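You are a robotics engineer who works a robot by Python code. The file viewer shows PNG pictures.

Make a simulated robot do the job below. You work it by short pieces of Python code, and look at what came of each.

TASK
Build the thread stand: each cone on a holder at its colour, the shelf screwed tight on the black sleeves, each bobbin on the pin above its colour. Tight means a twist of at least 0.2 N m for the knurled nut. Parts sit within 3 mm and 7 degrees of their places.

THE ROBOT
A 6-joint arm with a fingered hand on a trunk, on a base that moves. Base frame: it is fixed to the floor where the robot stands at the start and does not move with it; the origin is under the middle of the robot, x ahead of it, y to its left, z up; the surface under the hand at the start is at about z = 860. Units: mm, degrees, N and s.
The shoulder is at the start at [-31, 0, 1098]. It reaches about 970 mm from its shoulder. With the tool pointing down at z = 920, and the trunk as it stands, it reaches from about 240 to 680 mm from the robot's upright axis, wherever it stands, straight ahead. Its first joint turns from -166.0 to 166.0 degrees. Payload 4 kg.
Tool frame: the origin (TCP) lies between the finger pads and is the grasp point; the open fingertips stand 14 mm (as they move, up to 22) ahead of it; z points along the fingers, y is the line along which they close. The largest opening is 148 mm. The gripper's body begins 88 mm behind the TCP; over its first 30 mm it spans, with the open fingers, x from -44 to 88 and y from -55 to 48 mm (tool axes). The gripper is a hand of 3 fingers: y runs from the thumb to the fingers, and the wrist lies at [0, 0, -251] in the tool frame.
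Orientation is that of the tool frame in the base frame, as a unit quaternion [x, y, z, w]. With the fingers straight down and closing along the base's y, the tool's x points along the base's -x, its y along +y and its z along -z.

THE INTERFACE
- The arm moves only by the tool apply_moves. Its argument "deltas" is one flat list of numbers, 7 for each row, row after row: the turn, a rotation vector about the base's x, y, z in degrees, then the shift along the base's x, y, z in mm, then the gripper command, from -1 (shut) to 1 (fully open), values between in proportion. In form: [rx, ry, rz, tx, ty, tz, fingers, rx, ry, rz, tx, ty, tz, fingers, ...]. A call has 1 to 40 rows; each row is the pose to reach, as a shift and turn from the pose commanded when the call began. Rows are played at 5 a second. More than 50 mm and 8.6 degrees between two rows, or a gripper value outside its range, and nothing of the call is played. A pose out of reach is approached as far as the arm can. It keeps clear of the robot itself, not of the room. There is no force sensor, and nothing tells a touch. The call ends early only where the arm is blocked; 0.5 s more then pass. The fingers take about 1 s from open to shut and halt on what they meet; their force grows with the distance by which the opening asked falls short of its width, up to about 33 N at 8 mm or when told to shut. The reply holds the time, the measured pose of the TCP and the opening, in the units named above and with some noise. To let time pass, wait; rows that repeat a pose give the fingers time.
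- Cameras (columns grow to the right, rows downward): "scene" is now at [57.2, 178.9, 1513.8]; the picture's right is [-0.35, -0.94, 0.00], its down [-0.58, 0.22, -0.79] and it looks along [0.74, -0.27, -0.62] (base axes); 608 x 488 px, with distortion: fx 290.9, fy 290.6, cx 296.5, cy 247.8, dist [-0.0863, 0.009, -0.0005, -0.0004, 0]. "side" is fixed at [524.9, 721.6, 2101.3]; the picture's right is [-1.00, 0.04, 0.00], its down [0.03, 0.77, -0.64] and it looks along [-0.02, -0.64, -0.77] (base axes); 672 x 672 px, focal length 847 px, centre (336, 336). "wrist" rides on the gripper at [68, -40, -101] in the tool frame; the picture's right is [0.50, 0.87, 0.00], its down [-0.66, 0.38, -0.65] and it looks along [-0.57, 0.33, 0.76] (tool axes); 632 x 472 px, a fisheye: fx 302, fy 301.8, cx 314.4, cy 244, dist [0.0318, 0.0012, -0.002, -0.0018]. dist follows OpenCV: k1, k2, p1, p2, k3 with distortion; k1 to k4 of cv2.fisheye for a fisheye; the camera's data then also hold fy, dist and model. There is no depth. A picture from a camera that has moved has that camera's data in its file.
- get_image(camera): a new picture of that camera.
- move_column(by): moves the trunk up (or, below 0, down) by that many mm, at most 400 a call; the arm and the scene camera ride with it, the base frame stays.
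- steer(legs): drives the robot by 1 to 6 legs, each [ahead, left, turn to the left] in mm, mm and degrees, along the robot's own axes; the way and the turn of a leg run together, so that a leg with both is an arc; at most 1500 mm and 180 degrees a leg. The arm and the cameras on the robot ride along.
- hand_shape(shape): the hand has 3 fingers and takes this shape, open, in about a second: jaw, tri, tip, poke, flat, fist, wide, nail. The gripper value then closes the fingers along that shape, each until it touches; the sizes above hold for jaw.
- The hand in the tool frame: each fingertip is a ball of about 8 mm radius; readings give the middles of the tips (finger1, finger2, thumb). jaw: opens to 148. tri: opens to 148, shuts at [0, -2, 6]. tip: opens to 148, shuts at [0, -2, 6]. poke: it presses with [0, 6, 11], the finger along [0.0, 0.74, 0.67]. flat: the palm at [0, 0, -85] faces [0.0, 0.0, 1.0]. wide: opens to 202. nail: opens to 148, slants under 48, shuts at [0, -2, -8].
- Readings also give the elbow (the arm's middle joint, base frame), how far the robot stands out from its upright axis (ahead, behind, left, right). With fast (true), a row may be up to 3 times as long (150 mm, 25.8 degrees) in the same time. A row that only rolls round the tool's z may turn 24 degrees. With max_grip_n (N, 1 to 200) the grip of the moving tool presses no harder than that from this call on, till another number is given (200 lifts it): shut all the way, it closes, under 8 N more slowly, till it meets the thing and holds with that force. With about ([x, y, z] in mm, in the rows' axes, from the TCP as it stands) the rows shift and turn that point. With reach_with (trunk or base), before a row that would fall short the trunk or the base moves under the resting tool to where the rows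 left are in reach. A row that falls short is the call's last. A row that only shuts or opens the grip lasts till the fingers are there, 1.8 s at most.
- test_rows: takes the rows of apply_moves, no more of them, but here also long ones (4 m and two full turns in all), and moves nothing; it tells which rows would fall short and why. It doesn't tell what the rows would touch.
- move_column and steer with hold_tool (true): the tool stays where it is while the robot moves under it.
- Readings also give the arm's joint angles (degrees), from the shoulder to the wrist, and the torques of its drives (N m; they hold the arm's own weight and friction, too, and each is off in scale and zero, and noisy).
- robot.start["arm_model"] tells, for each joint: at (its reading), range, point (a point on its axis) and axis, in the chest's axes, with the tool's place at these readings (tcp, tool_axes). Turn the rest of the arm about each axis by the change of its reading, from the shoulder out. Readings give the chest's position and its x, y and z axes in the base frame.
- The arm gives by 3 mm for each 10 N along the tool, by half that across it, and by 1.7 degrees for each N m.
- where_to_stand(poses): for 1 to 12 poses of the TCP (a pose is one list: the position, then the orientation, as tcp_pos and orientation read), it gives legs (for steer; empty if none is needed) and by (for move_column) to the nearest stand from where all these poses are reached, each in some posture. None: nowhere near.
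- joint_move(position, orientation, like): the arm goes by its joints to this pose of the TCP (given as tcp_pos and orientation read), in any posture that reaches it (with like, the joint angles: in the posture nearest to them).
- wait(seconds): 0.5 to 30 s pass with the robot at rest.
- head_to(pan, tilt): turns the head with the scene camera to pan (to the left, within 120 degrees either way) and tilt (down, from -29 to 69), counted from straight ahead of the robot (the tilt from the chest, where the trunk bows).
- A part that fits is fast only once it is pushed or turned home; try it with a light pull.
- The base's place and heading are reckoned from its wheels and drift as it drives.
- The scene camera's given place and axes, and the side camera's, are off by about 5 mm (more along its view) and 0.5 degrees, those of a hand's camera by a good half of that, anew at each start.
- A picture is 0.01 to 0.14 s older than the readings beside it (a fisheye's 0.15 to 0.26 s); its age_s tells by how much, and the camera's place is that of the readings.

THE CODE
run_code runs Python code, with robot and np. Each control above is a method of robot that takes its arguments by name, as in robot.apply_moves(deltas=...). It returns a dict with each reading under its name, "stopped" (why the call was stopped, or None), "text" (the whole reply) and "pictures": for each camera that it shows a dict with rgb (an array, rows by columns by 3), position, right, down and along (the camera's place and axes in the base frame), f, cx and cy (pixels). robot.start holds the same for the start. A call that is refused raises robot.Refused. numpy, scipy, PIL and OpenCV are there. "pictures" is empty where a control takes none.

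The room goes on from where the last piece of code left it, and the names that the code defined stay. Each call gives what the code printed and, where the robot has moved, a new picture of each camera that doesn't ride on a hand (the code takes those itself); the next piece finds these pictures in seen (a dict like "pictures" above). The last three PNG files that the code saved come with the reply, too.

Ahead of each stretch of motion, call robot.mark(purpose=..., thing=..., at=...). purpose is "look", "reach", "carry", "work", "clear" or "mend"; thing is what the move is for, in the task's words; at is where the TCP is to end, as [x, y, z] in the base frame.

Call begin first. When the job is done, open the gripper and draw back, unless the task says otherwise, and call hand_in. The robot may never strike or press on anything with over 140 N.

Request:
begin()

```text
The code runs in /workdir/runs/start0.
time: 0.0
tcp_pos: [284.9, -280.4, 1094.1]
orientation: [0.001, 1.0, 0.0, 0.0]
width: 148.0
shape: jaw
fingertips: [[71.4, 40.5, 5.5], [-70.5, 41.1, 5.8], [-0.4, -81.7, 6.2]]
joint angles: [45.7, 2.4, 0.0, 107.2, 7.0, 64.3, -138.4]
joint torques: [0.9, -10.27, 0.95, -4.49, -0.08, 0.08, 0.03]
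elbow: [62.3, -38.4, 1459.8]
trunk travel left (down, up): [-250.0, 67.0]
robot x, y, heading: [-2.6, -2.4, 0.1]
stands out: [367.0, 293.0, 359.0, 371.0]
chest position: [-59.4, -0.0, 1103.7]
chest axes: [[0.988, 0.0, -0.1542], [0.0, 1.0, 0.0], [0.1542, 0.0, 0.988]]
head pan, tilt: [-20.4, 38.1]
at 0 s; pictures: scene, side
```

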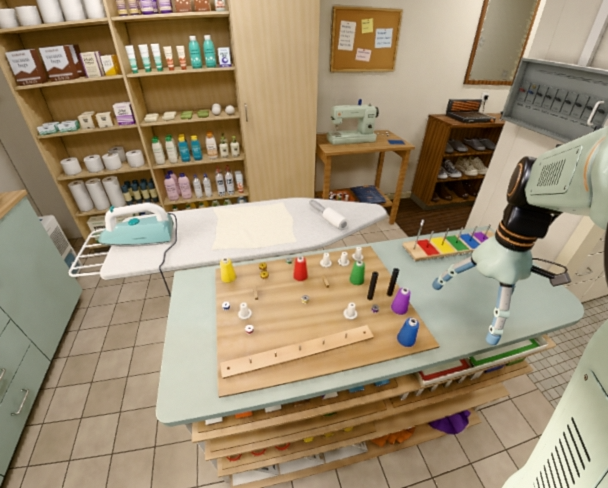

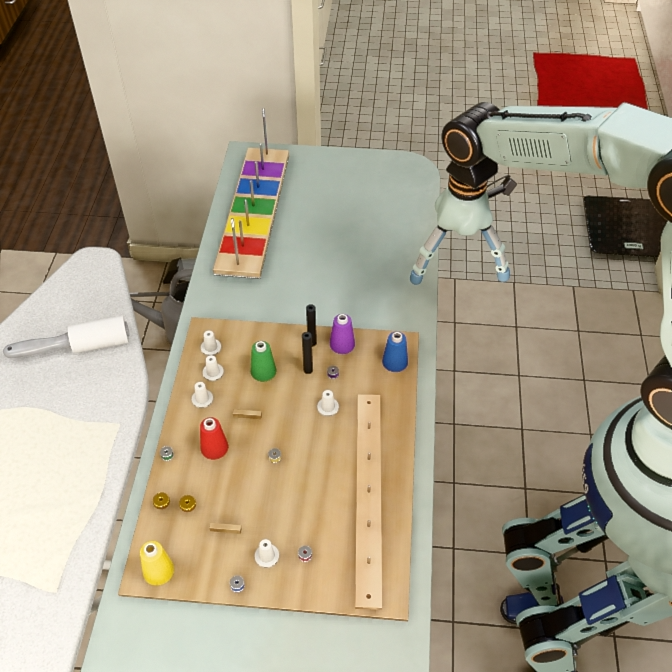

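```python
import numpy as np, cv2, os, json
from PIL import Image
s=robot.start
for k,v in s.items():
    if k=='pictures':
        for c,p in v.items():
            print(c,{a:(b if a!='rgb' else b.shape) for a,b in p.items()})
    else: print(k,v)
print([m for m in dir(robot) if not m.startswith('_')])
def crop(img,x0,y0,x1,y1,sc,name):
    im=Image.fromarray(img[y0:y1,x0:x1]).resize(((x1-x0)*sc,(y1-y0)*sc),Image.LANCZOS)
    im.save(name)
side=s['pictures']['side']['rgb']; sc=s['pictures']['scene']['rgb']
crop(side,110,290,440,630,4,'a.png')
crop(side,190,90,330,290,6,'b.png')
crop(sc,200,200,510,410,4,'c.png')
```

```text
stopped None
text time: 0.0
tcp_pos: [284.9, -280.4, 1094.1]
orientation: [0.001, 1.0, 0.0, 0.0]
width: 148.0
shape: jaw
fingertips: [[71.4, 40.5, 5.5], [-70.5, 41.1, 5.8], [-0.4, -81.7, 6.2]]
joint angles: [45.7, 2.4, 0.0, 107.2, 7.0, 64.3, -138.4]
joint torques: [0.9, -10.27, 0.95, -4.49, -0.08, 0.08, 0.03]
elbow: [62.3, -38.4, 1459.8]
trunk travel left (down, up): [-250.0, 67.0]
robot x, y, heading: [-2.6, -2.4, 0.1]
stands out: [367.0, 293.0, 359.0, 371.0]
chest position: [-59.4, -0.0, 1103.7]
chest axes: [[0.988, 0.0, -0.1542], [0.0, 1.0, 0.0], [0.1542, 0.0, 0.988]]
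head pan, tilt: [-20.4, 38.1]
time 0.0
tcp_pos [284.9, -280.4, 1094.1]
orientation [0.001, 1.0, 0.0, 0.0]
width 148.0
shape jaw
fingertips [[71.4, 40.5, 5.5], [-70.5, 41.1, 5.8], [-0.4, -81.7, 6.2]]
joint angles [45.7, 2.4, 0.0, 107.2, 7.0, 64.3, -138.4]
joint torques [0.9, -10.27, 0.95, -4.49, -0.08, 0.08, 0.03]
elbow [62.3, -38.4, 1459.8]
trunk travel left (down, up) [-250.0, 67.0]
robot x, y, heading [-2.6, -2.4, 0.1]
stands out [367.0, 293.0, 359.0, 371.0]
chest position [-59.4, -0.0, 1103.7]
chest axes [[0.988, 0.0, -0.1542], [0.0, 1.0, 0.0], [0.1542, 0.0, 0.988]]
head pan, tilt [-20.4, 38.1]
scene {'position': array([  57.2,  178.9, 1513.8]), 'right': array([-0.3491, -0.9371,  0.    ]), 'down': array([-0.5777,  0.2152, -0.7874]), 'along': array([ 0.7378, -0.2749, -0.6165]), 'f': 290.9, 'cx': 296.5, 'cy': 247.8, 'fy': 290.6, 'dist': array([-0.0863,  0.009 , -0.0005, -0.0004,  0.    ]), 'model': 'radial', 'age_s': 0.032, 'rgb': (488, 608, 3)}
wrist {'position': array([ 217. , -320. , 1195.6]), 'right': array([-4.997e-01,  8.662e-01, -2.000e-04]), 'down': array([0.656 , 0.3786, 0.653 ]), 'along': array([ 0.5657,  0.3262, -0.7573]), 'f': 302.0, 'cx': 314.4, 'cy': 244.0, 'fy': 301.8, 'dist': array([ 0.0318,  0.0012, -0.002 , -0.0018]), 'model': 'fisheye', 'age_s': 0.203, 'rgb': (472, 632, 3)}
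side {'position': array([ 524.9,  721.6, 2101.3]), 'right': array([-0.9993,  0.0372,  0.    ]), 'down': array([ 0.0285,  0.7652, -0.6432]), 'along': array([-0.0239, -0.6427, -0.7657]), 'f': 847.2, 'cx': 336.0, 'cy': 336.0, 'age_s': 0.101, 'rgb': (672, 672, 3)}
arm_model {'at': [45.73, 2.36, 0.0, 107.24, 7.03, 64.35, -138.45], 'range': [[-164.0, 164.0], [-84.0, 118.0], [0.0, 0.0], [2.0, 147.0], [-164.0, 164.0], [-115.0, 115.0], [-172.0, 172.0]], 'point': [[30.0, 0.0, -167.5], [30.0, 0.0, 0.0], [33.2, -3.3, 112.2], [67.3, -38.3, 372.5], [148.9, -122.0, 371.2], [303.4, -280.5, 292.4], [314.2, -280.5, 223.2]], 'axis': [[0.0, 0.0, -1.0], [0.7161, 0.698, 0.0], [0.0, 0.0, 0.0], [0.7161, 0.698, 0.0], [0.6575, -0.6746, -0.3354], [0.7394, 0.6633, 0.1153], [0.1542, -0.0001, -0.988]], 'slides': [False, False, False, False, False, False, False], 'tcp': [342.1, -280.6, 44.7], 'tool_axes': [[-0.988, -0.0001, -0.1542], [0.0, 1.0, -0.0001], [0.1542, -0.0001, -0.988]]}
['Refused', 'start']
at 0 s; pictures: a.png, b.png, c.png
```

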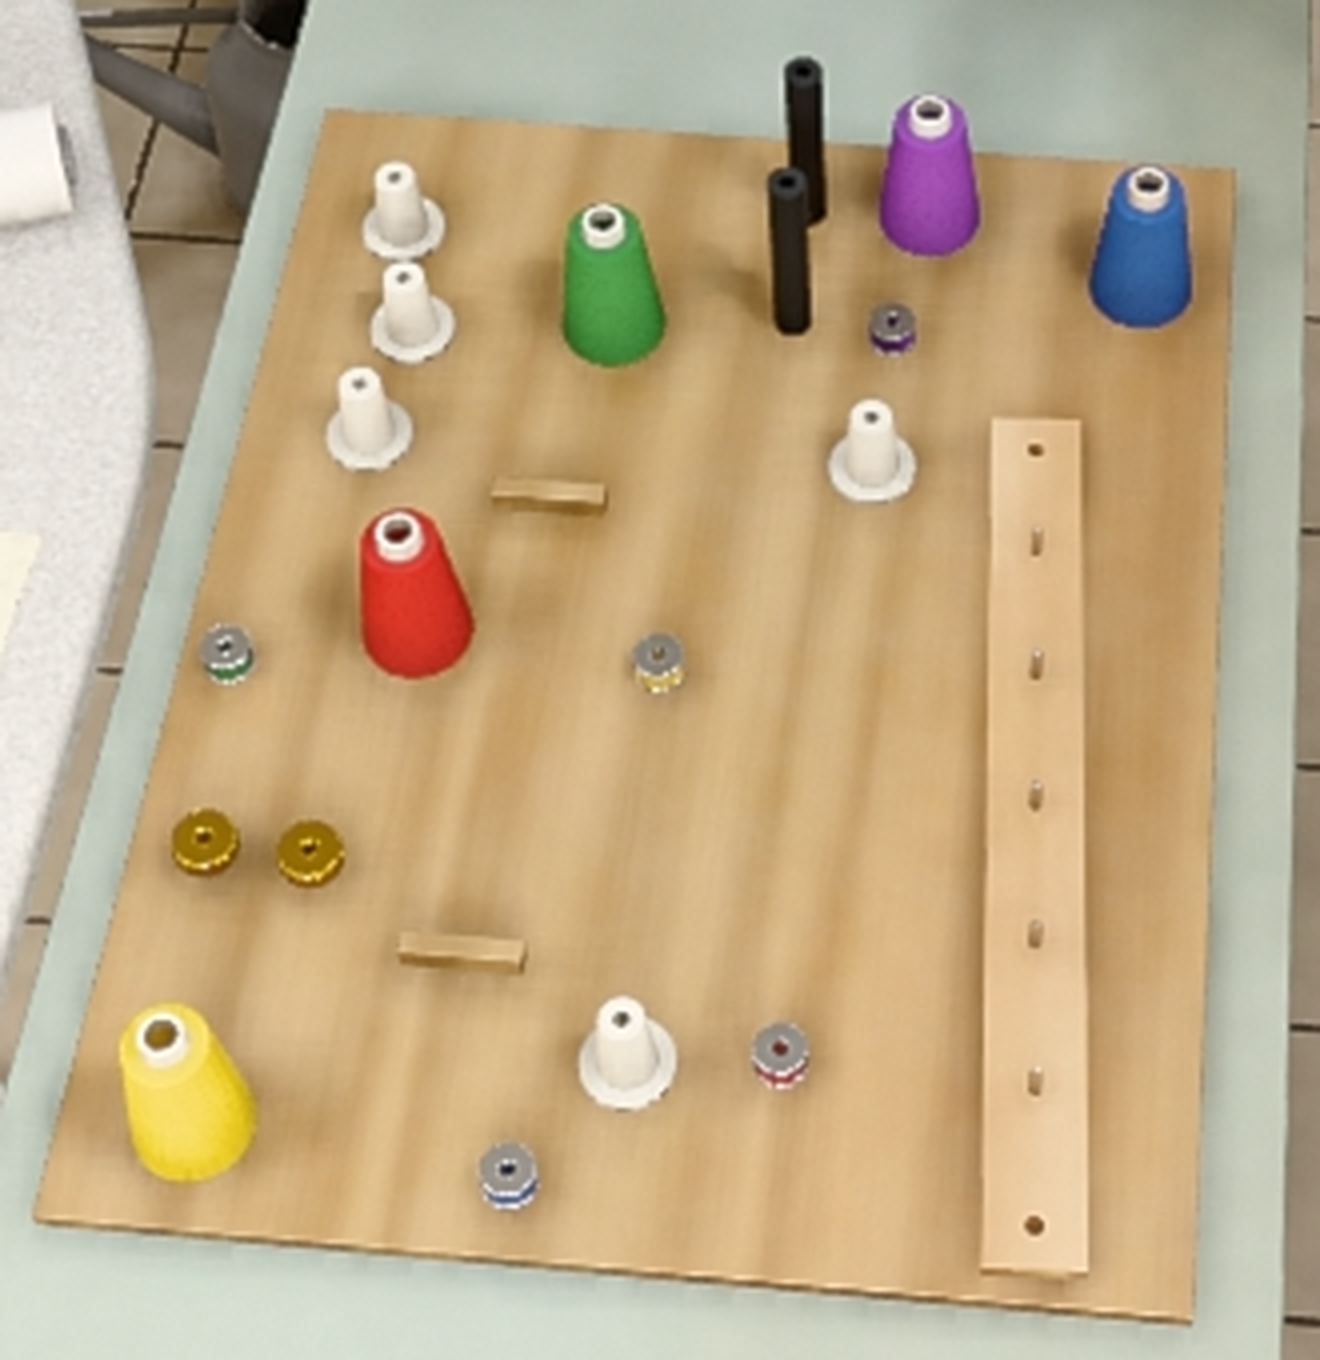

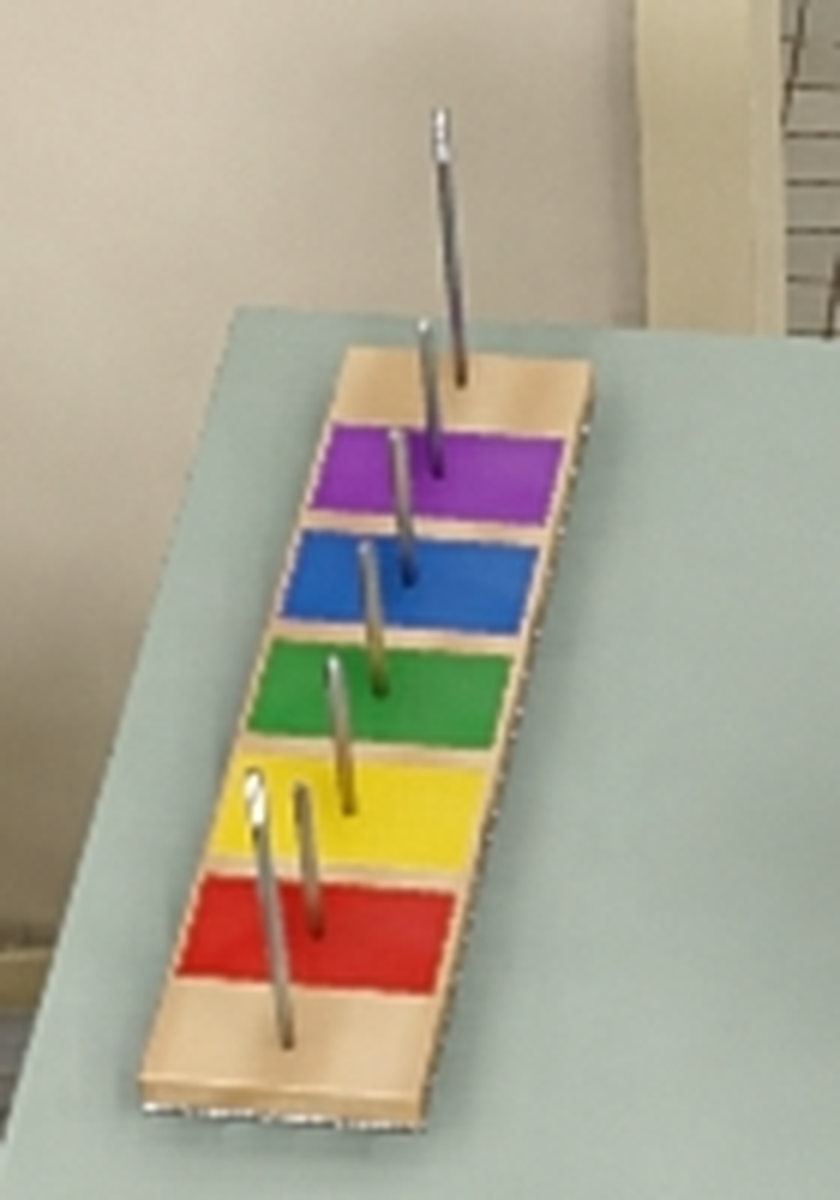

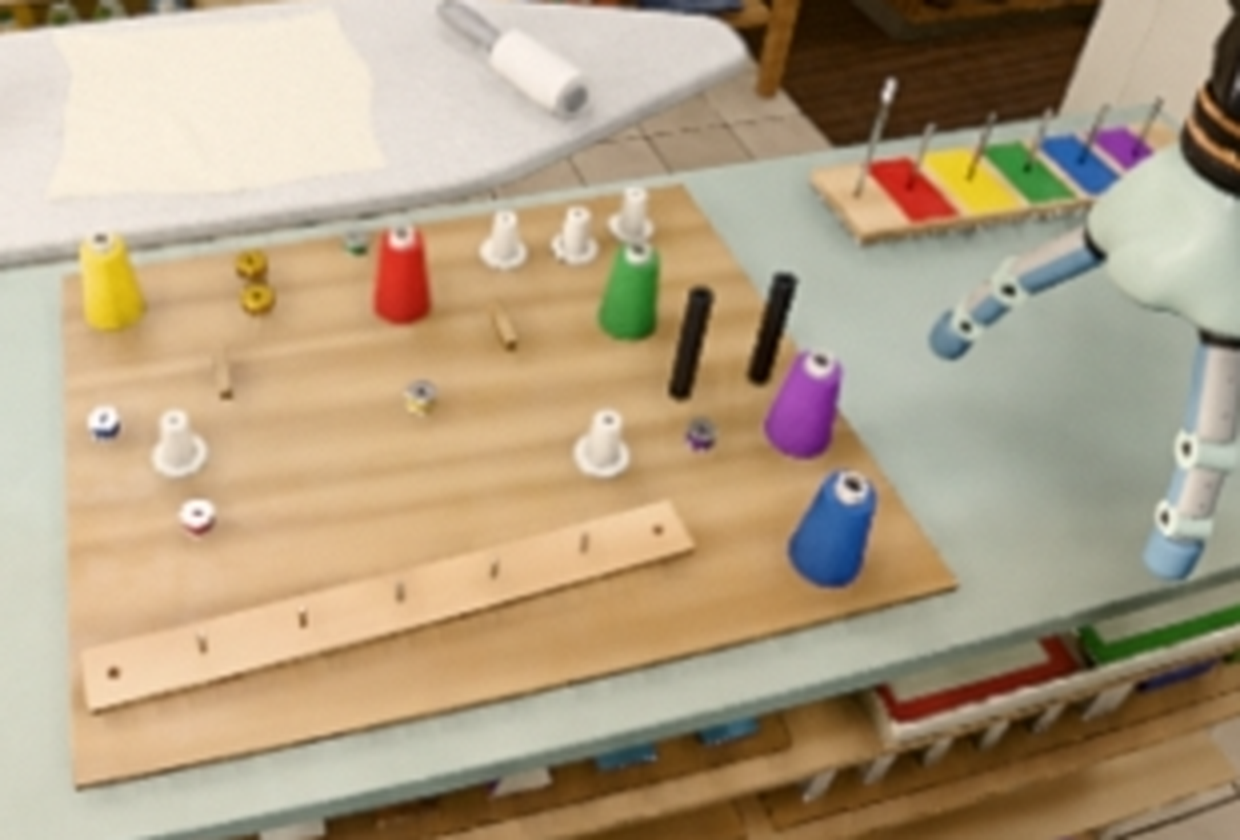

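```python
from scipy.spatial.transform import Rotation as Rot
from scipy.optimize import least_squares
def camR(p): return np.array([p['right'],p['down'],p['along']],float)
def proj(p,X):
    X=np.atleast_2d(np.array(X,float)); c=(X-np.array(p['position']))@camR(p).T
    f=p['f']; fy=p.get('fy',f); m=p.get('model')
    if m=='fisheye':
        r=np.hypot(c[:,0],c[:,1]); th=np.arctan2(r,c[:,2]); k=p['dist']
        td=th*(1+k[0]*th**2+k[1]*th**4+k[2]*th**6+k[3]*th**8)
        s=td/np.maximum(r,1e-9); x=c[:,0]*s; y=c[:,1]*s
    else:
        x=c[:,0]/c[:,2]; y=c[:,1]/c[:,2]
        if m=='radial':
            k1,k2,p1,p2,k3=p['dist']; r2=x*x+y*y; g=1+k1*r2+k2*r2**2+k3*r2**3
            x,y=x*g+2*p1*x*y+p2*(r2+2*x*x), y*g+p1*(r2+2*y*y)+2*p2*x*y
    return np.stack([f*x+p['cx'],fy*y+p['cy']],1)
def ray(p,uv):
    uv=np.atleast_2d(np.array(uv,float)); f=p['f']; fy=p.get('fy',f); m=p.get('model')
    xd=(uv[:,0]-p['cx'])/f; yd=(uv[:,1]-p['cy'])/fy
    if m=='fisheye':
        td=np.hypot(xd,yd); th=td.copy(); k=p['dist']
        for i in range(20):
            th=td/(1+k[0]*th**2+k[1]*th**4+k[2]*th**6+k[3]*th**8)
        s=np.sin(th)/np.maximum(td,1e-9); c=np.stack([xd*s,yd*s,np.cos(th)],1)
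    else:
        x,y=xd.copy(),yd.copy()
        if m=='radial':
            k1,k2,p1,p2,k3=p['dist']
            for i in range(30):
                r2=x*x+y*y; g=1+k1*r2+k2*r2**2+k3*r2**3
                x,y=(xd-2*p1*x*y-p2*(r2+2*x*x))/g,(yd-p1*(r2+2*y*y)-2*p2*x*y)/g
        c=np.stack([x,y,np.ones_like(x)],1); c/=np.linalg.norm(c,axis=1)[:,None]
    return c@camR(p)
def onz(p,uv,z):
    d=ray(p,uv); o=np.array(p['position']); t=(z-o[2])/d[:,2]
    return np.squeeze(o+d*t[:,None])
def tri(obs):
    A=np.zeros((3,3)); b=np.zeros(3)
    for p,uv in obs:
        d=ray(p,uv)[0]; M=np.eye(3)-np.outer(d,d); A+=M; b+=M@np.array(p['position'])
    X=np.linalg.solve(A,b)
    return X,[np.round(proj(p,X)[0]-uv,1) for p,uv in obs]
np.set_printoptions(precision=2,suppress=True,linewidth=160)
def avg(cam,n=6):
    ims=[];ps=[]
    for i in range(n):
        r=robot.get_image(camera=cam); p=r['pictures'][cam]; ims.append(p['rgb'].astype(float)); ps.append(p)
    p=dict(ps[-1]); p['rgb']=np.clip(np.mean(ims,0)+0.5,0,255).astype(np.uint8)
    for k in ['position','right','down','along']: p[k]=np.mean([q[k] for q in ps],0)
    p['r']=r
    return p
S0=avg('side'); C0=avg('scene'); W0=avg('wrist')
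print(S0['r'].keys()); print(S0['r']['text'])
for p in (S0,C0,W0): print({a:b for a,b in p.items() if a not in('rgb','r')})
crop(W0['rgb'],0,0,632,472,2,'w.png')
def A(u,v): return (110+(u+.5)/4-.5,290+(v+.5)/4-.5)
def B(u,v): return (190+(u+.5)/6-.5,90+(v+.5)/6-.5)
def Cc(u,v): return (200+(u+.5)/4-.5,200+(v+.5)/4-.5)
pts={'tray1':(A(328,109),Cc(683,185)),'tray2':(A(1235,170),Cc(956,584)),'tray3':(A(1192,1320),Cc(76,786)),'tray4':(A(35,1218),Cc(63,277)),
'yc':(A(160,1033),Cc(101,238)),'rc':(A(398,528),Cc(402,233)),'gc':(A(603,219),Cc(639,250)),'pc':(A(930,109),Cc(821,360)),'bc':(A(1148,181),Cc(852,484)),
'h1':(A(395,176),Cc(635,192)),'h2':(A(403,277),Cc(578,213)),'h3':(A(359,384),Cc(505,216)),'h4':(A(871,417),Cc(608,420)),'h5':(A(621,1019),Cc(174,420)),
's1':(A(803,71),Cc(786,279)),'s2':(A(787,182),Cc(702,292)),
'n1':(A(204,836),Cc(251,261)),'n2':(A(310,847),Cc(257,295)),
'bg':(A(226,646),Cc(355,238)),'by':(A(658,653),Cc(421,391)),'bp':(A(893,320),Cc(701,428)),'br':(A(780,1047),Cc(198,513)),'bb':(A(508,1168),Cc(104,418)),
'hole1':(A(1035,450),Cc(658,530)),'hole2':(A(1034,1225),Cc(113,672)),
'sh1':(A(992,419),Cc(668,501)),'sh2':(A(1080,420),Cc(694,545)),'sh3':(A(1088,1271),Cc(90,709)),'sh4':(A(981,1269),Cc(82,652)),
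'rodA_b':(B(288,1045),Cc(859,195)),'rodA_t':(B(253,772),Cc(891,80)),'spR_b':(B(317,935),Cc(910,187)),'spR_t':(B(301,785),Cc(930,125)),
'spY_b':(B(349,810),Cc(972,177)),'spY_t':(B(333,658),Cc(992,115)),'spP_b':(B(437,474),Cc(1137,153)),'spP_t':(B(424,322),Cc(1159,99)),
'base1':(B(140,1080),Cc(810,172)),'base2':(B(426,1098),Cc(863,232))}
P0={}
for k,(a,c) in pts.items():
    X,e=tri([(S0,a),(C0,c)]); P0[k]=X; print(k,X,e)
```

```text
dict_keys(['stopped', 'text', 'taken', 'pictures'])
taken
{'position': array([ 524.9,  721.6, 2101.3]), 'right': array([-1.  ,  0.04,  0.  ]), 'down': array([ 0.03,  0.77, -0.64]), 'along': array([-0.02, -0.64, -0.77]), 'f': 847.2, 'cx': 336.0, 'cy': 336.0, 'age_s': 0.101}
{'position': array([  57.2,  178.9, 1513.8]), 'right': array([-0.35, -0.94,  0.  ]), 'down': array([-0.58,  0.22, -0.79]), 'along': array([ 0.74, -0.27, -0.62]), 'f': 290.9, 'cx': 296.5, 'cy': 247.8, 'fy': 290.6, 'dist': array([-0.09,  0.01, -0.  , -0.  ,  0.  ]), 'model': 'radial', 'age_s': 0.032}
{'position': array([ 217. , -320. , 1195.6]), 'right': array([-0.5 ,  0.87, -0.  ]), 'down': array([0.66, 0.38, 0.65]), 'along': array([ 0.57,  0.33, -0.76]), 'f': 302.0, 'cx': 314.4, 'cy': 244.0, 'fy': 301.8, 'dist': array([ 0.03,  0.  , -0.  , -0.  ]), 'model': 'fisheye', 'age_s': 0.203}
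tray1 [ 766.91 -383.84  850.99] [array([0.1, 1.4]), array([ 0.5, -0.5])]
tray2 [ 326.35 -325.24  852.96] [array([0.3, 1.9]), array([ 1., -1.])]
tray3 [397.54 238.11 856.83] [array([1.5, 1.9]), array([ 0.9, -1.3])]
tray4 [836.69 180.67 853.96] [array([0.7, 1.7]), array([ 0.5, -0.6])]
yc [779.47 145.37 932.92] [array([0.8, 2. ]), array([ 0.7, -0.8])]
rc [704.61 -77.03 932.67] [array([0.6, 2.3]), array([ 0.8, -0.9])]
gc [ 623.68 -241.82  930.48] [array([0.3, 2.1]), array([ 0.8, -0.9])]
pc [ 475.14 -302.33  930.22] [array([0.2, 1.9]), array([ 0.9, -0.9])]
bc [ 378.51 -254.94  930.33] [array([0.4, 2.1]), array([ 1. , -1.1])]
h1 [ 723.81 -300.22  897.07] [array([0.2, 1.5]), array([ 0.5, -0.6])]
h2 [ 716.69 -240.92  895.93] [array([0.2, 1.5]), array([ 0.5, -0.6])]
h3 [ 732.2  -179.66  898.13] [array([0.3, 1.4]), array([ 0.5, -0.6])]
h4 [ 506.57 -154.69  894.92] [array([0.5, 1.9]), array([ 0.8, -0.9])]
h5 [610.67 128.46 896.83] [array([1. , 2.1]), array([ 0.8, -1. ])]
s1 [ 532.95 -306.58  955.29] [array([0.1, 1.4]), array([ 0.6, -0.6])]
s2 [ 541.05 -239.81  957.27] [array([0.2, 1.2]), array([ 0.5, -0.6])]
n1 [784.44  27.82 869.45] [array([0.7, 2.1]), array([ 0.7, -0.8])]
n2 [740.69  34.83 870.76] [array([0.6, 1.9]), array([ 0.6, -0.7])]
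bg [784.45 -64.5  867.38] [array([0.5, 2. ]), array([ 0.6, -0.7])]
by [600.   -52.54 869.01] [array([0.7, 2.2]), array([ 0.8, -1. ])]
bp [ 494.54 -228.29  868.65] [array([0.4, 1.9]), array([ 0.8, -0.9])]
br [550.18 128.73 868.38] [array([1.1, 2.1]), array([ 0.9, -1.1])]
bb [654.82 174.24 868.73] [array([0.9, 1.9]), array([ 0.7, -0.9])]
hole1 [ 433.06 -157.56  861.67] [array([0.6, 2. ]), array([ 0.9, -1.1])]
hole2 [454.82 204.06 867.22] [array([1.5, 2.2]), array([ 1. , -1.4])]
sh1 [ 451.51 -176.16  861.17] [array([0.5, 1.8]), array([ 0.8, -0.9])]
sh2 [ 412.13 -172.01  864.27] [array([0.5, 1.8]), array([ 0.8, -1. ])]
sh3 [435.88 221.76 866.35] [array([1.4, 1.9]), array([ 0.9, -1.2])]
sh4 [475.61 219.62 865.22] [array([1.5, 2.3]), array([ 1. , -1.4])]
rodA_b [ 680.84 -515.77  864.72] [array([0. , 0.6]), array([ 0.2, -0.2])]
rodA_t [ 680.95 -512.47  990.95] [array([-0. ,  1.1]), array([ 0.5, -0.5])]
spR_b [ 672.66 -568.24  865.81] [array([0. , 0.6]), array([ 0.2, -0.3])]
spR_t [ 672.07 -566.37  936.88] [array([-0. ,  0.8]), array([ 0.4, -0.3])]
spY_b [ 663.43 -633.98  865.59] [array([0.1, 0. ]), array([-0., -0.])]
spY_t [ 663.21 -630.17  938.11] [array([-0. ,  0.6]), array([ 0.2, -0.2])]
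spP_b [ 635.49 -823.1   864.63] [array([ 0.1, -0.3]), array([-0.2,  0.1])]
spP_t [ 636.79 -824.15  930.1 ] [array([-0.2,  1.4]), array([ 0.7, -0.5])]
base1 [ 730.77 -500.57  861.8 ] [array([0. , 1.7]), array([ 0.7, -0.7])]
base2 [ 632.71 -482.03  869.45] [array([0. , 1.3]), array([ 0.6, -0.5])]
at 0 s; pictures: w.png
```

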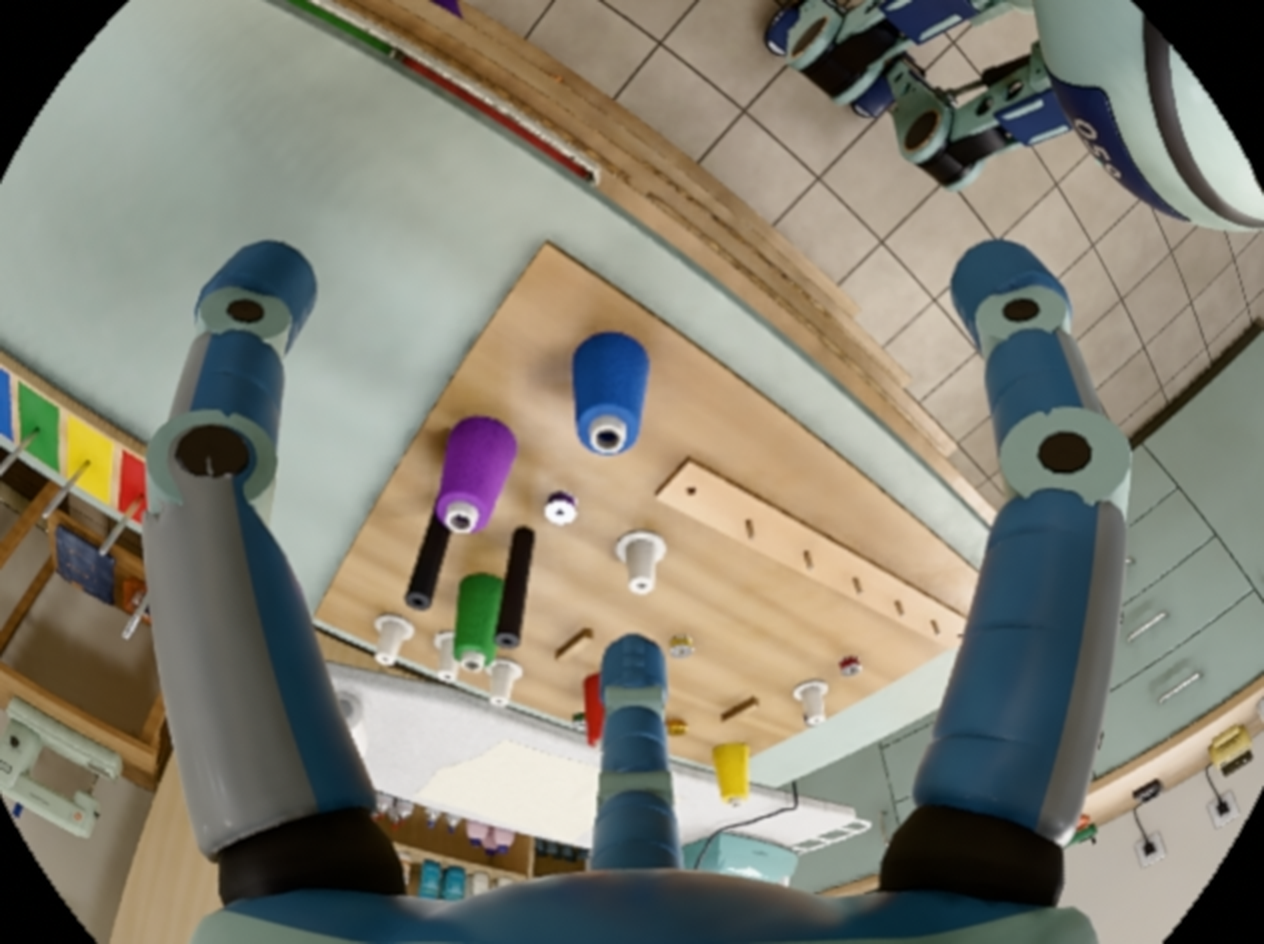

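```python
q0=[0,1,0,0]
def wts(ps):
    try:
        r=robot.where_to_stand(poses=[list(map(float,p))+list(q) for p,q in ps]); print(r['text'])
    except Exception as e: print('ERR',e)
wts([((779,145,920),q0),((625,-878,1000),q0),((785,28,870),q0),((378,-255,920),q0)])
wts([((779,145,920),q0),((663,-633,1040),q0)])
wts([((724,-300,890),q0),((625,-878,1100),q0),((378,-255,920),q0)])
wts([((610,128,890),q0),((625,-878,1100),q0),((378,-255,920),q0)])
wts([((779,145,920),q0)])
wts([((625,-878,1100),q0)])
r=robot.test_rows(deltas=[0,0,0,440,-20,-200,1]); print(r)
r=robot.test_rows(deltas=[0,0,0,340,-600,0,1]); print(r)
crop(S0['rgb'],400,60,672,672,2,'a.png')
for uv in [(433,640),(437,400),(439,200),(83,668),(230,142),(420,153)]:
    print(uv,onz(S0,uv,852))
```

```text
legs: None
by: None
legs: None
by: None
legs: None
by: None
legs: None
by: None
legs: [[600.0, 675.0, 0.0]]
by: 0.0
legs: [[225.0, -1200.0, 0.0]]
by: 0.0
{'stopped': None, 'text': 'would fall short: row 1 (row 1: the arm is stretched; short by 109.0 mm and 0.0 degrees; no clear posture reaches the last pose from here; it does with the base 200.0 mm ahead and 0.0 to the left; with reach_with the robot looks for a place from which the rows are in reach)\nfingertips at the last pose, as now bent (base frame): [[653.0, -260.0, 888.0], [795.0, -260.0, 888.0], [724.0, -383.0, 888.0]]', 'would fall short': 'row 1 (row 1: the arm is stretched; short by 109.0 mm and 0.0 degrees; no clear posture reaches the last pose from here; it does with the base 200.0 mm ahead and 0.0 to the left; with reach_with the robot looks for a place from which the rows are in reach)', 'fingertips at the last pose, as now bent (base frame)': [[653.0, -260.0, 888.0], [795.0, -260.0, 888.0], [724.0, -383.0, 888.0]], 'pictures': {}}
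{'stopped': None, 'text': 'would fall short: row 1 (row 1: the arm is stretched; short by 424.0 mm and 0.0 degrees; no clear posture reaches the last pose from here; it does with the base 424.0 mm ahead and -424.0 to the left; with reach_with the robot looks for a place from which the rows are in reach)\nfingertips at the last pose, as now bent (base frame): [[553.0, -840.0, 1088.0], [695.0, -840.0, 1088.0], [624.0, -963.0, 1088.0]]', 'would fall short': 'row 1 (row 1: the arm is stretched; short by 424.0 mm and 0.0 degrees; no clear posture reaches the last pose from here; it does with the base 424.0 mm ahead and -424.0 to the left; with reach_with the robot looks for a place from which the rows are in reach)', 'fingertips at the last pose, as now bent (base frame)': [[553.0, -840.0, 1088.0], [695.0, -840.0, 1088.0], [624.0, -963.0, 1088.0]], 'pictures': {}}
(433, 640) [364.32 265.43 852.  ]
(437, 400) [ 308.76 -168.95  852.  ]
(439, 200) [ 242.08 -713.58  852.  ]
(83, 668) [875.59 287.13 852.  ]
(230, 142) [ 716.02 -940.14  852.  ]
(420, 153) [ 267.5  -881.57  852.  ]
at 0 s; pictures: scene, side, a.png
```

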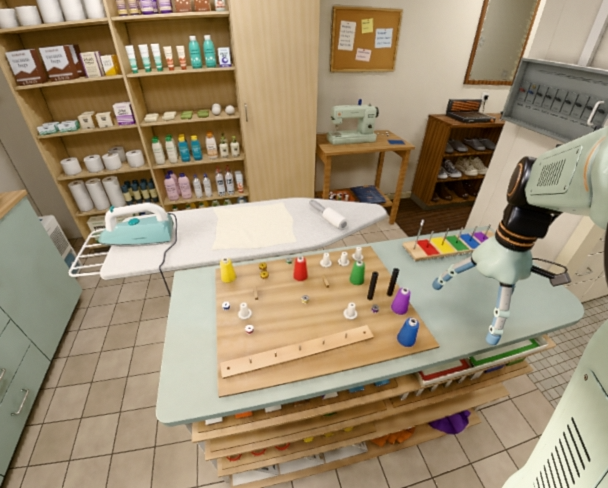

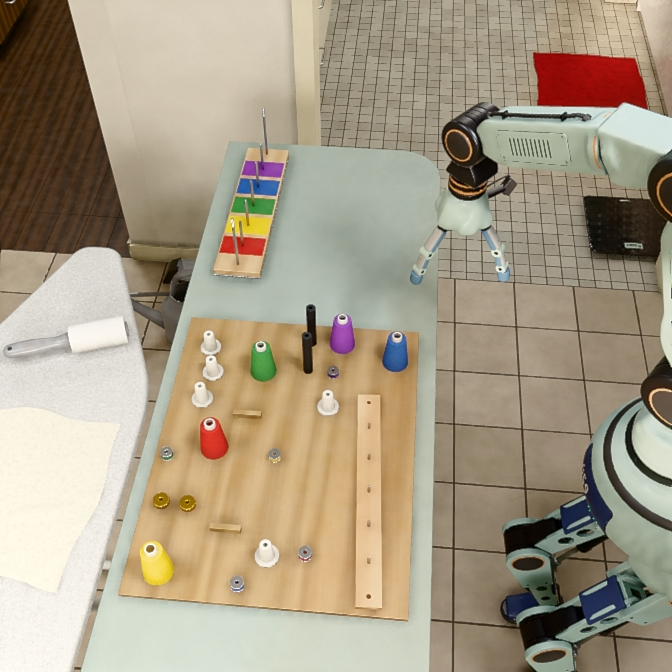

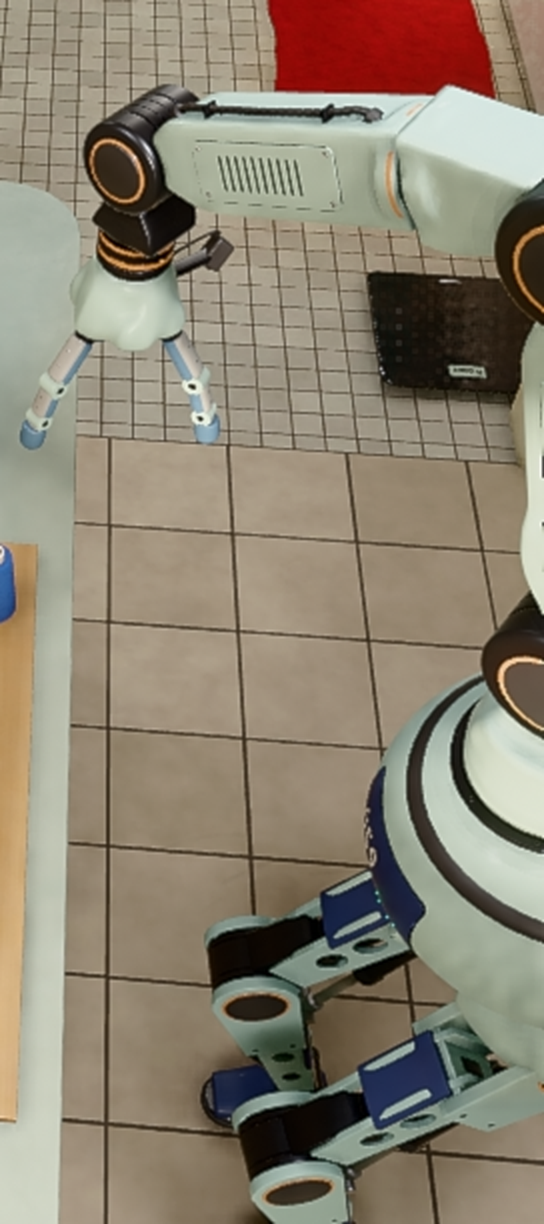

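```python
t0=np.array(s['tcp_pos'])
for z in (870,1000,1100):
  for x in (660,680,700,720,750,780):
    d=np.array([x,0,z])-t0
    r=robot.test_rows(deltas=[0,0,0,*map(float,d),1]); print(x,z,r['text'].split('\n')[0][:230])
for p in [(784,-64,870),(724,-300,890),(663,-633,1000),(600,-52,870),(681,-513,1090),(625,-878,1000),(740,35,870),(705,-77,900)]:
    print(p); wts([(p,q0)])
def Wf(u,v): return ((u+.5)/2-.5,(v+.5)/2-.5)
def A2(u,v): return (400+(u+.5)/2-.5,60+(v+.5)/2-.5)
print(tri([(S0,A2(270,1193)),(W0,Wf(922,130))]))
print(tri([(S0,A2(255,1005)),(W0,Wf(810,40))]))
for z in (350,450,550): print(z,onz(S0,A2(205,935),z),onz(S0,A2(240,1130),z))
for z in (20,50): print(z,onz(S0,A2(200,1095),z))
for z in (750,850,950): print(z,onz(S0,A2(365,830),z))
```

```text
660 870 every row is in reach
680 870 every row is in reach
700 870 would fall short: row 1 (row 1: the arm is stretched; short by 10.0 mm and 0.0 degrees; the last pose is in reach with the trunk moved by 50.0 mm; with reach_with the robot looks for a place from which the rows are in reach)
720 870 would fall short: row 1 (row 1: the arm is stretched; short by 35.0 mm and 0.0 degrees; no clear posture reaches the last pose from here; it does with the base 100.0 mm ahead and 0.0 to the left; it does with the tool turned by [2
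750 870 would fall short: row 1 (row 1: the arm is stretched; short by 74.0 mm and 0.0 degrees; no clear posture reaches the last pose from here; it does with the base 200.0 mm ahead and 0.0 to the left; it does with the tool turned by [0
780 870 would fall short: row 1 (row 1: the arm is stretched; short by 113.0 mm and 0.0 degrees; no clear posture reaches the last pose from here; it does with the base 200.0 mm ahead and 0.0 to the left; with reach_with the robot looks f
660 1000 every row is in reach
680 1000 every row is in reach
700 1000 would fall short: row 1 (row 1: the arm is stretched; short by 30.0 mm and 0.0 degrees; the last pose is in reach with the trunk moved by 50.0 mm; with reach_with the robot looks for a place from which the rows are in reach)
720 1000 would fall short: row 1 (row 1: the arm is stretched; short by 54.0 mm and 0.0 degrees; no clear posture reaches the last pose from here; it does with the base 100.0 mm ahead and 0.0 to the left; it does with the tool turned by [0
750 1000 would fall short: row 1 (row 1: the arm is stretched; short by 93.0 mm and 0.0 degrees; no clear posture reaches the last pose from here; it does with the base 200.0 mm ahead and 0.0 to the left; it does with the tool turned by [0
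780 1000 would fall short: row 1 (row 1: the arm is stretched; short by 128.0 mm and 0.0 degrees; no clear posture reaches the last pose from here; it does with the base 200.0 mm ahead and 0.0 to the left; with reach_with the robot looks f
660 1100 would fall short: row 1 (row 1: the arm is stretched; short by 14.0 mm and 0.0 degrees; the last pose is in reach with the trunk moved by 50.0 mm; with reach_with the robot looks for a place from which the rows are in reach)
680 1100 would fall short: row 1 (row 1: the arm is stretched; short by 38.0 mm and 0.0 degrees; the last pose is in reach with the trunk moved by 50.0 mm; with reach_with the robot looks for a place from which the rows are in reach)
700 1100 would fall short: row 1 (row 1: the arm is stretched; short by 62.0 mm and 0.0 degrees; no clear posture reaches the last pose from here; it does with the base 200.0 mm ahead and 0.0 to the left; it does with the tool turned by [0
720 1100 would fall short: row 1 (row 1: the arm is stretched; short by 86.0 mm and 0.0 degrees; no clear posture reaches the last pose from here; it does with the base 200.0 mm ahead and 0.0 to the left; it does with the tool turned by [0
750 1100 would fall short: row 1 (row 1: the arm is stretched; short by 120.0 mm and 0.0 degrees; no clear posture reaches the last pose from here; it does with the base 200.0 mm ahead and 0.0 to the left; with reach_with the robot looks f
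780 1100 would fall short: row 1 (row 1: the arm is stretched; short by 154.0 mm and 0.0 degrees; no clear posture reaches the last pose from here; it does with the base 200.0 mm ahead and 0.0 to the left; with reach_with the robot looks f
(784, -64, 870)
legs: [[675.0, 600.0, 0.0]]
by: 0.0
(724, -300, 890)
legs: [[1125.0, -750.0, 0.0]]
by: 0.0
(663, -633, 1000)
legs: [[1125.0, -750.0, 0.0], [0.0, 0.0, 15.0]]
by: 0.0
(600, -52, 870)
legs: [[75.0, 75.0, 0.0]]
by: 0.0
(681, -513, 1090)
legs: [[1125.0, -750.0, 0.0]]
by: 0.0
(625, -878, 1000)
legs: [[150.0, -1125.0, 0.0]]
by: 0.0
(740, 35, 870)
legs: [[75.0, 75.0, 0.0], [0.0, 0.0, 60.0]]
by: 0.0
(705, -77, 900)
legs: [[75.0, 75.0, 0.0]]
by: 0.0
(array([ 70.36,  98.92, 279.15]), [array([ 3.4, -0.1]), array([-1.6,  1.5])])
(array([  57.39, -117.16,  273.49]), [array([-1.8, -0.1]), array([ 1.1, -0.9])])
350 [ 114.3  -167.92  350.  ] [114.29  56.89 350.  ]
450 [ 137.75 -117.12  450.  ] [137.73  94.84 450.  ]
550 [161.19 -66.33 550.  ] [161.18 132.8  550.  ]
20 [  79.52 -114.9    20.  ]
50 [  85.94 -102.85   50.  ]
750 [ 44.45 -64.27 750.  ]
850 [ 80.01  -6.11 850.  ]
950 [115.56  52.04 950.  ]
at 0 s; pictures: scene, side
```

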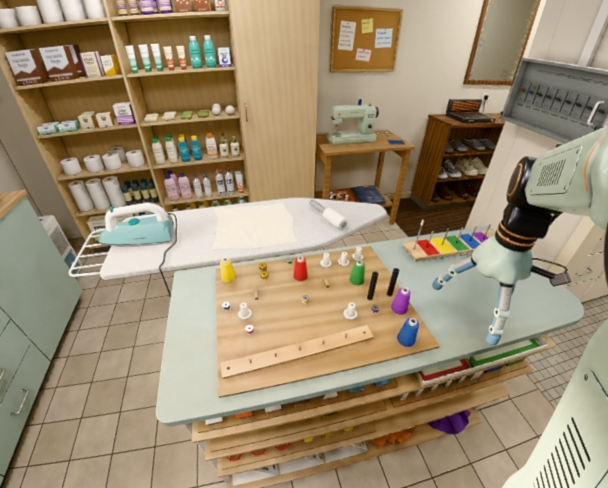

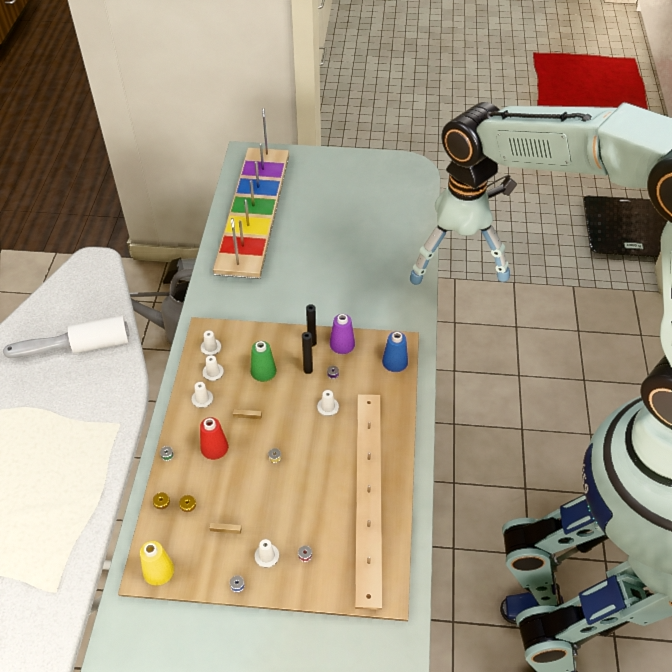

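```python
crop(C0['rgb'],140,310,608,488,3,'a.png')
crop(W0['rgb'],100,0,520,280,3,'b.png')
```

```text
at 0 s; pictures: a.png, b.png
```

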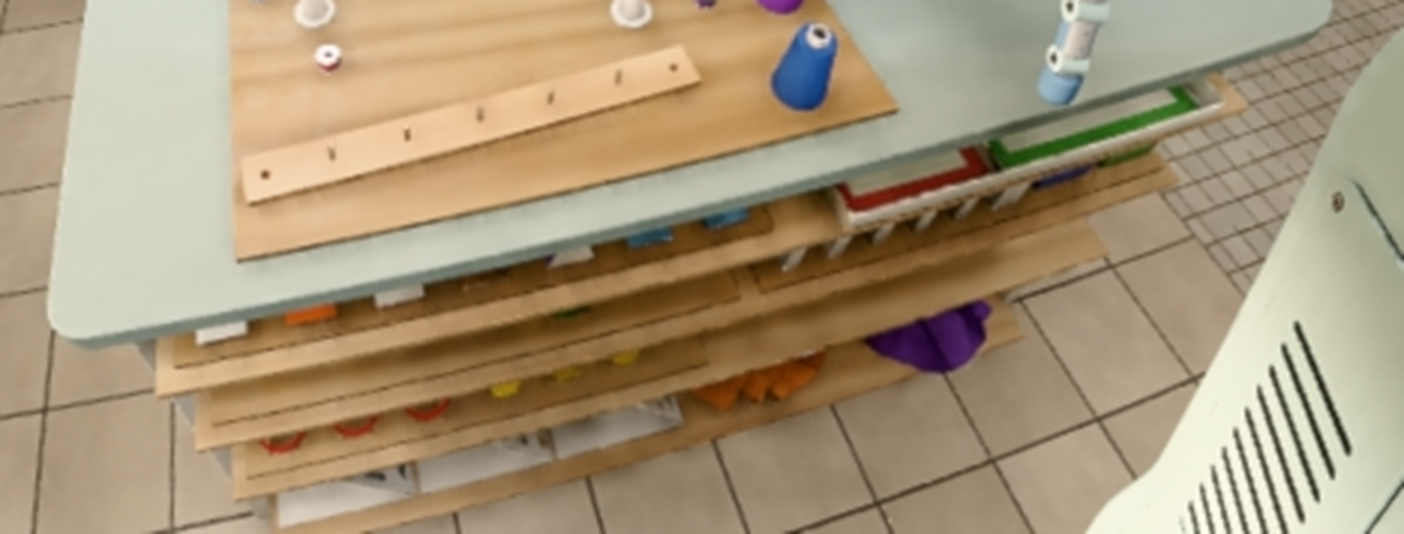

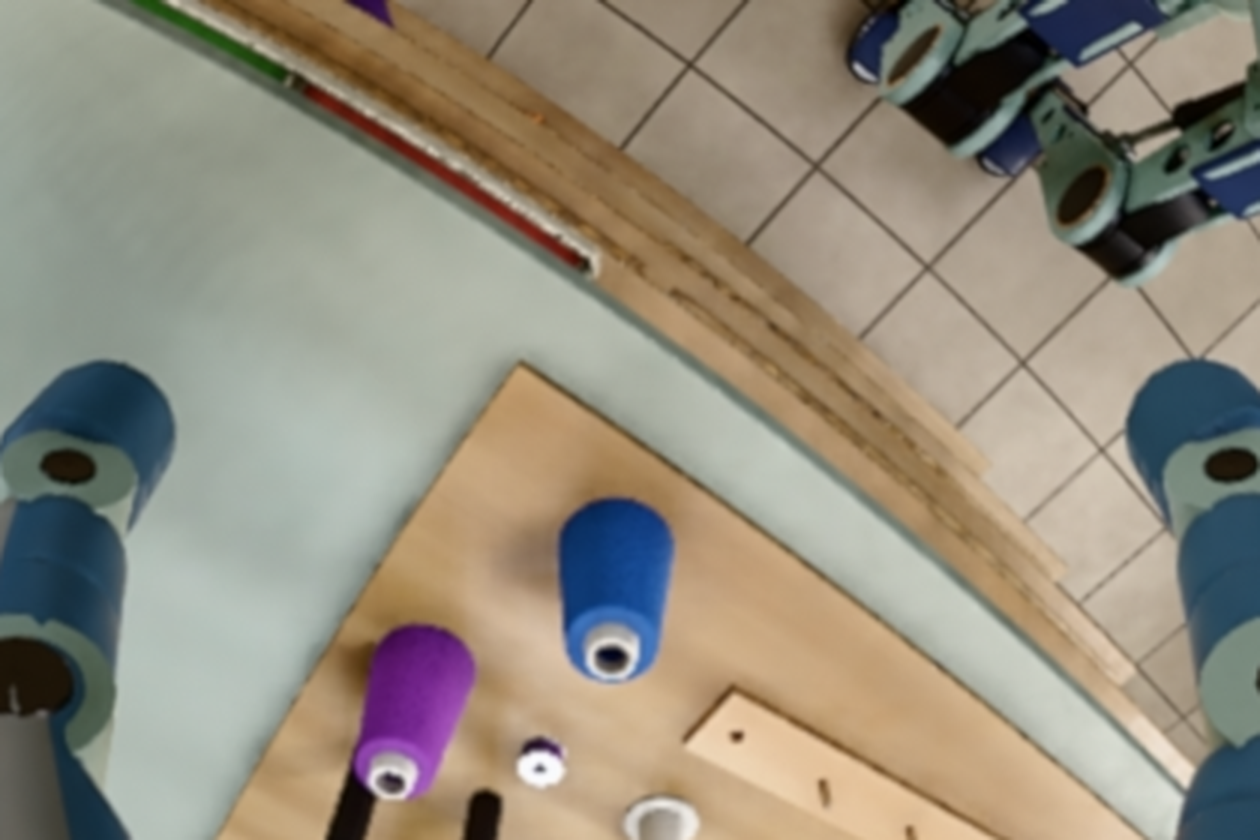

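```python
def C3(u,v): return (140+(u+.5)/3-.5,310+(v+.5)/3-.5)
def W3(u,v): return (100+(u+.5)/3-.5,0+(v+.5)/3-.5)
for n,c,w in [('basket',(850,228),(598,262)),('low',(275,532),(990,468)),('2',(234,497),(1068,572)),('3',(196,447),(1135,672)),('tray',(896,110),(521,362))]:
    X,e=tri([(C0,C3(*c)),(W0,W3(*w))]); print(n,X,e,'in from edge',(X[0]-(330+0.125*X[1]))*0.992)
print(onz(C0,C3(1020,338),60),onz(C0,C3(275,532),60))
print(onz(C0,[C3(50,300),C3(95,337),C3(700,202),C3(1320,30)],853))
```

```text
basket [ 302.68 -294.36  710.54] [array([-2.2, -2.9]), array([ 2.1, -5.5])] in from edge 9.399844197582146
low [396.27 330.88  82.39] [array([0.2, 0.3]), array([-0.1,  0.3])] in from edge 24.707078582661268
2 [388.67 339.94 350.73] [array([-0.6, -2. ]), array([ 0.9, -1.6])] in from edge 16.0469043967411
3 [389.8  341.45 538.82] [array([-0.5, -2.1]), array([ 0.9, -1.7])] in from edge 16.97909210937031
tray [ 323.16 -308.82  866.81] [array([-1.1, -1.7]), array([ 1.7, -4.1])] in from edge 31.510575943125627
[ 222.59 -816.62   60.  ] [402.9  333.59  60.  ]
[[ 410.41  378.51  853.  ]
 [ 372.64  347.83  853.  ]
 [ 314.92 -112.06  853.  ]
 [ 219.78 -792.56  853.  ]]
at 0 s; pictures: none, as the robot has not moved
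```

```python
TA=np.radians(-7.1)
eu=np.array([np.cos(TA),np.sin(TA),0]); ev=np.array([-np.sin(TA),np.cos(TA),0]); TO=np.array([330.,0,0])
def uv_(X): d=np.array(X,float)[:2]-TO[:2]; return np.array([d@eu[:2],d@ev[:2]])
def xy_(u,v,z=0): return TO+u*eu+v*ev+np.array([0,0,z])
def qd(psi): return (Rot.from_euler('z',psi,degrees=True)*Rot.from_quat([0,1,0,0])).as_quat()
for v in (-50,-200,-350,-600):
  for u in (340,370,390,410,430):
    try:
        r=robot.where_to_stand(poses=[list(map(float,xy_(u,v,950)))+list(map(float,qd(-37)))])
        L=r['legs']; print(v,u,L,r['by'], uv_(L[0]) if L else None)
    except Exception as e: print(e)
```

```text
-50 340 [[75.0, 75.0, 0.0]] 0.0 [-262.31   42.91]
-50 370 [[75.0, 75.0, 0.0]] 0.0 [-262.31   42.91]
-50 390 [[75.0, 75.0, 0.0], [0.0, 0.0, 60.0]] 0.0 [-262.31   42.91]
-50 410 [[75.0, 75.0, 0.0], [0.0, 0.0, 90.0]] 0.0 [-262.31   42.91]
-50 430 [[1050.0, -675.0, 0.0], [0.0, 0.0, 30.0]] -100.0 [ 797.91 -580.83]
-200 340 [[75.0, 75.0, 0.0]] 0.0 [-262.31   42.91]
-200 370 [[75.0, 75.0, 0.0], [0.0, 0.0, 60.0]] 0.0 [-262.31   42.91]
-200 390 [[1050.0, -675.0, 0.0], [0.0, 0.0, 60.0]] 0.0 [ 797.91 -580.83]
-200 410 [[1050.0, -675.0, 0.0], [0.0, 0.0, 60.0]] 0.0 [ 797.91 -580.83]
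-200 430 [[1050.0, -675.0, 0.0], [0.0, 0.0, 60.0]] 0.0 [ 797.91 -580.83]
-350 340 [[0.0, -300.0, 0.0]] 0.0 [-290.39 -338.49]
-350 370 [[1125.0, -750.0, 0.0]] 0.0 [ 881.6  -645.99]
-350 390 [[1125.0, -750.0, 0.0]] 0.0 [ 881.6  -645.99]
-350 410 [[1125.0, -750.0, 0.0]] 0.0 [ 881.6  -645.99]
-350 430 [[1125.0, -750.0, 0.0]] 0.0 [ 881.6  -645.99]
-600 340 [[0.0, -450.0, 0.0]] 0.0 [-271.85 -487.34]
-600 370 [[0.0, -450.0, 0.0], [0.0, 0.0, 15.0]] 0.0 [-271.85 -487.34]
-600 390 [[1125.0, -750.0, 0.0], [0.0, 0.0, 15.0]] 0.0 [ 881.6  -645.99]
-600 410 [[1125.0, -750.0, 0.0], [0.0, 0.0, 15.0]] 0.0 [ 881.6  -645.99]
-600 430 [[1125.0, -750.0, 0.0], [0.0, 0.0, 15.0]] 0.0 [ 881.6  -645.99]
at 0 s; pictures: scene, side
```

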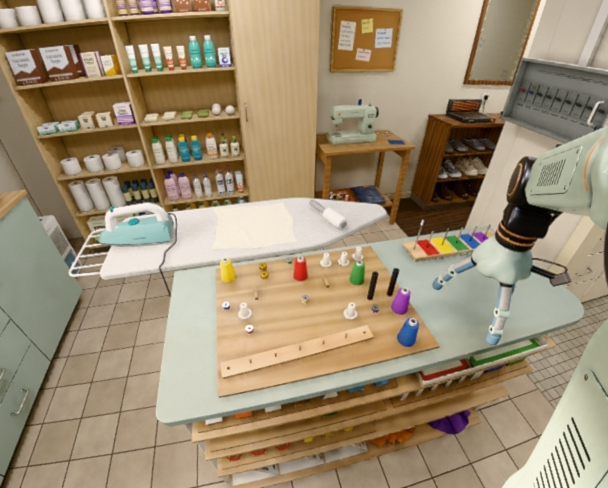

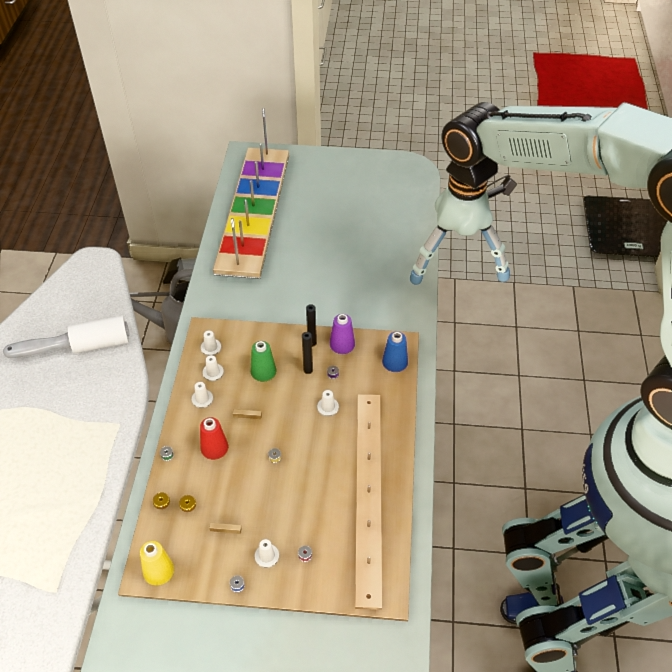

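```python
robot.mark(purpose='reach',thing='holder',at=[732,-175,895])
r=robot.move_column(by=60); print(r['text'])
S1=avg('side',3); W1=avg('wrist',3)
crop(S1['rgb'],400,300,672,672,3,'a.png'); crop(W1['rgb'],0,0,632,472,2,'w.png')
print({a:b for a,b in W1.items() if a not in('rgb','r')})
```

```text
time: 1.3
tcp_pos: [283.3, -280.1, 1153.1]
orientation: [0.001, 1.0, 0.001, 0.0]
width: 148.0
shape: jaw
fingertips: [[71.4, 40.5, 5.5], [-70.5, 41.1, 5.8], [-0.4, -81.7, 6.2]]
joint angles: [45.9, 3.6, 0.0, 110.8, 3.8, 62.5, -137.6]
joint torques: [-0.34, -9.59, 0.87, -4.44, -0.02, 0.07, 0.05]
elbow: [63.0, -43.7, 1528.6]
trunk travel left (down, up): [-310.0, 7.0]
robot x, y, heading: [-2.4, -2.4, 0.1]
stands out: [366.0, 260.0, 359.0, 372.0]
chest position: [-38.7, -0.9, 1165.7]
chest axes: [[0.9969, 0.0, -0.0793], [0.0, 1.0, 0.0001], [0.0793, -0.0001, 0.9969]]
head pan, tilt: [-20.4, 38.1]
{'position': array([ 215.5, -321. , 1255.6]), 'right': array([-0.5 ,  0.87,  0.  ]), 'down': array([0.66, 0.38, 0.65]), 'along': array([ 0.57,  0.33, -0.76]), 'f': 302.0, 'cx': 314.4, 'cy': 244.0, 'fy': 301.8, 'dist': array([ 0.03,  0.  , -0.  , -0.  ]), 'model': 'fisheye', 'age_s': 0.216}
at 1 s; pictures: scene, side, a.png, w.png
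```

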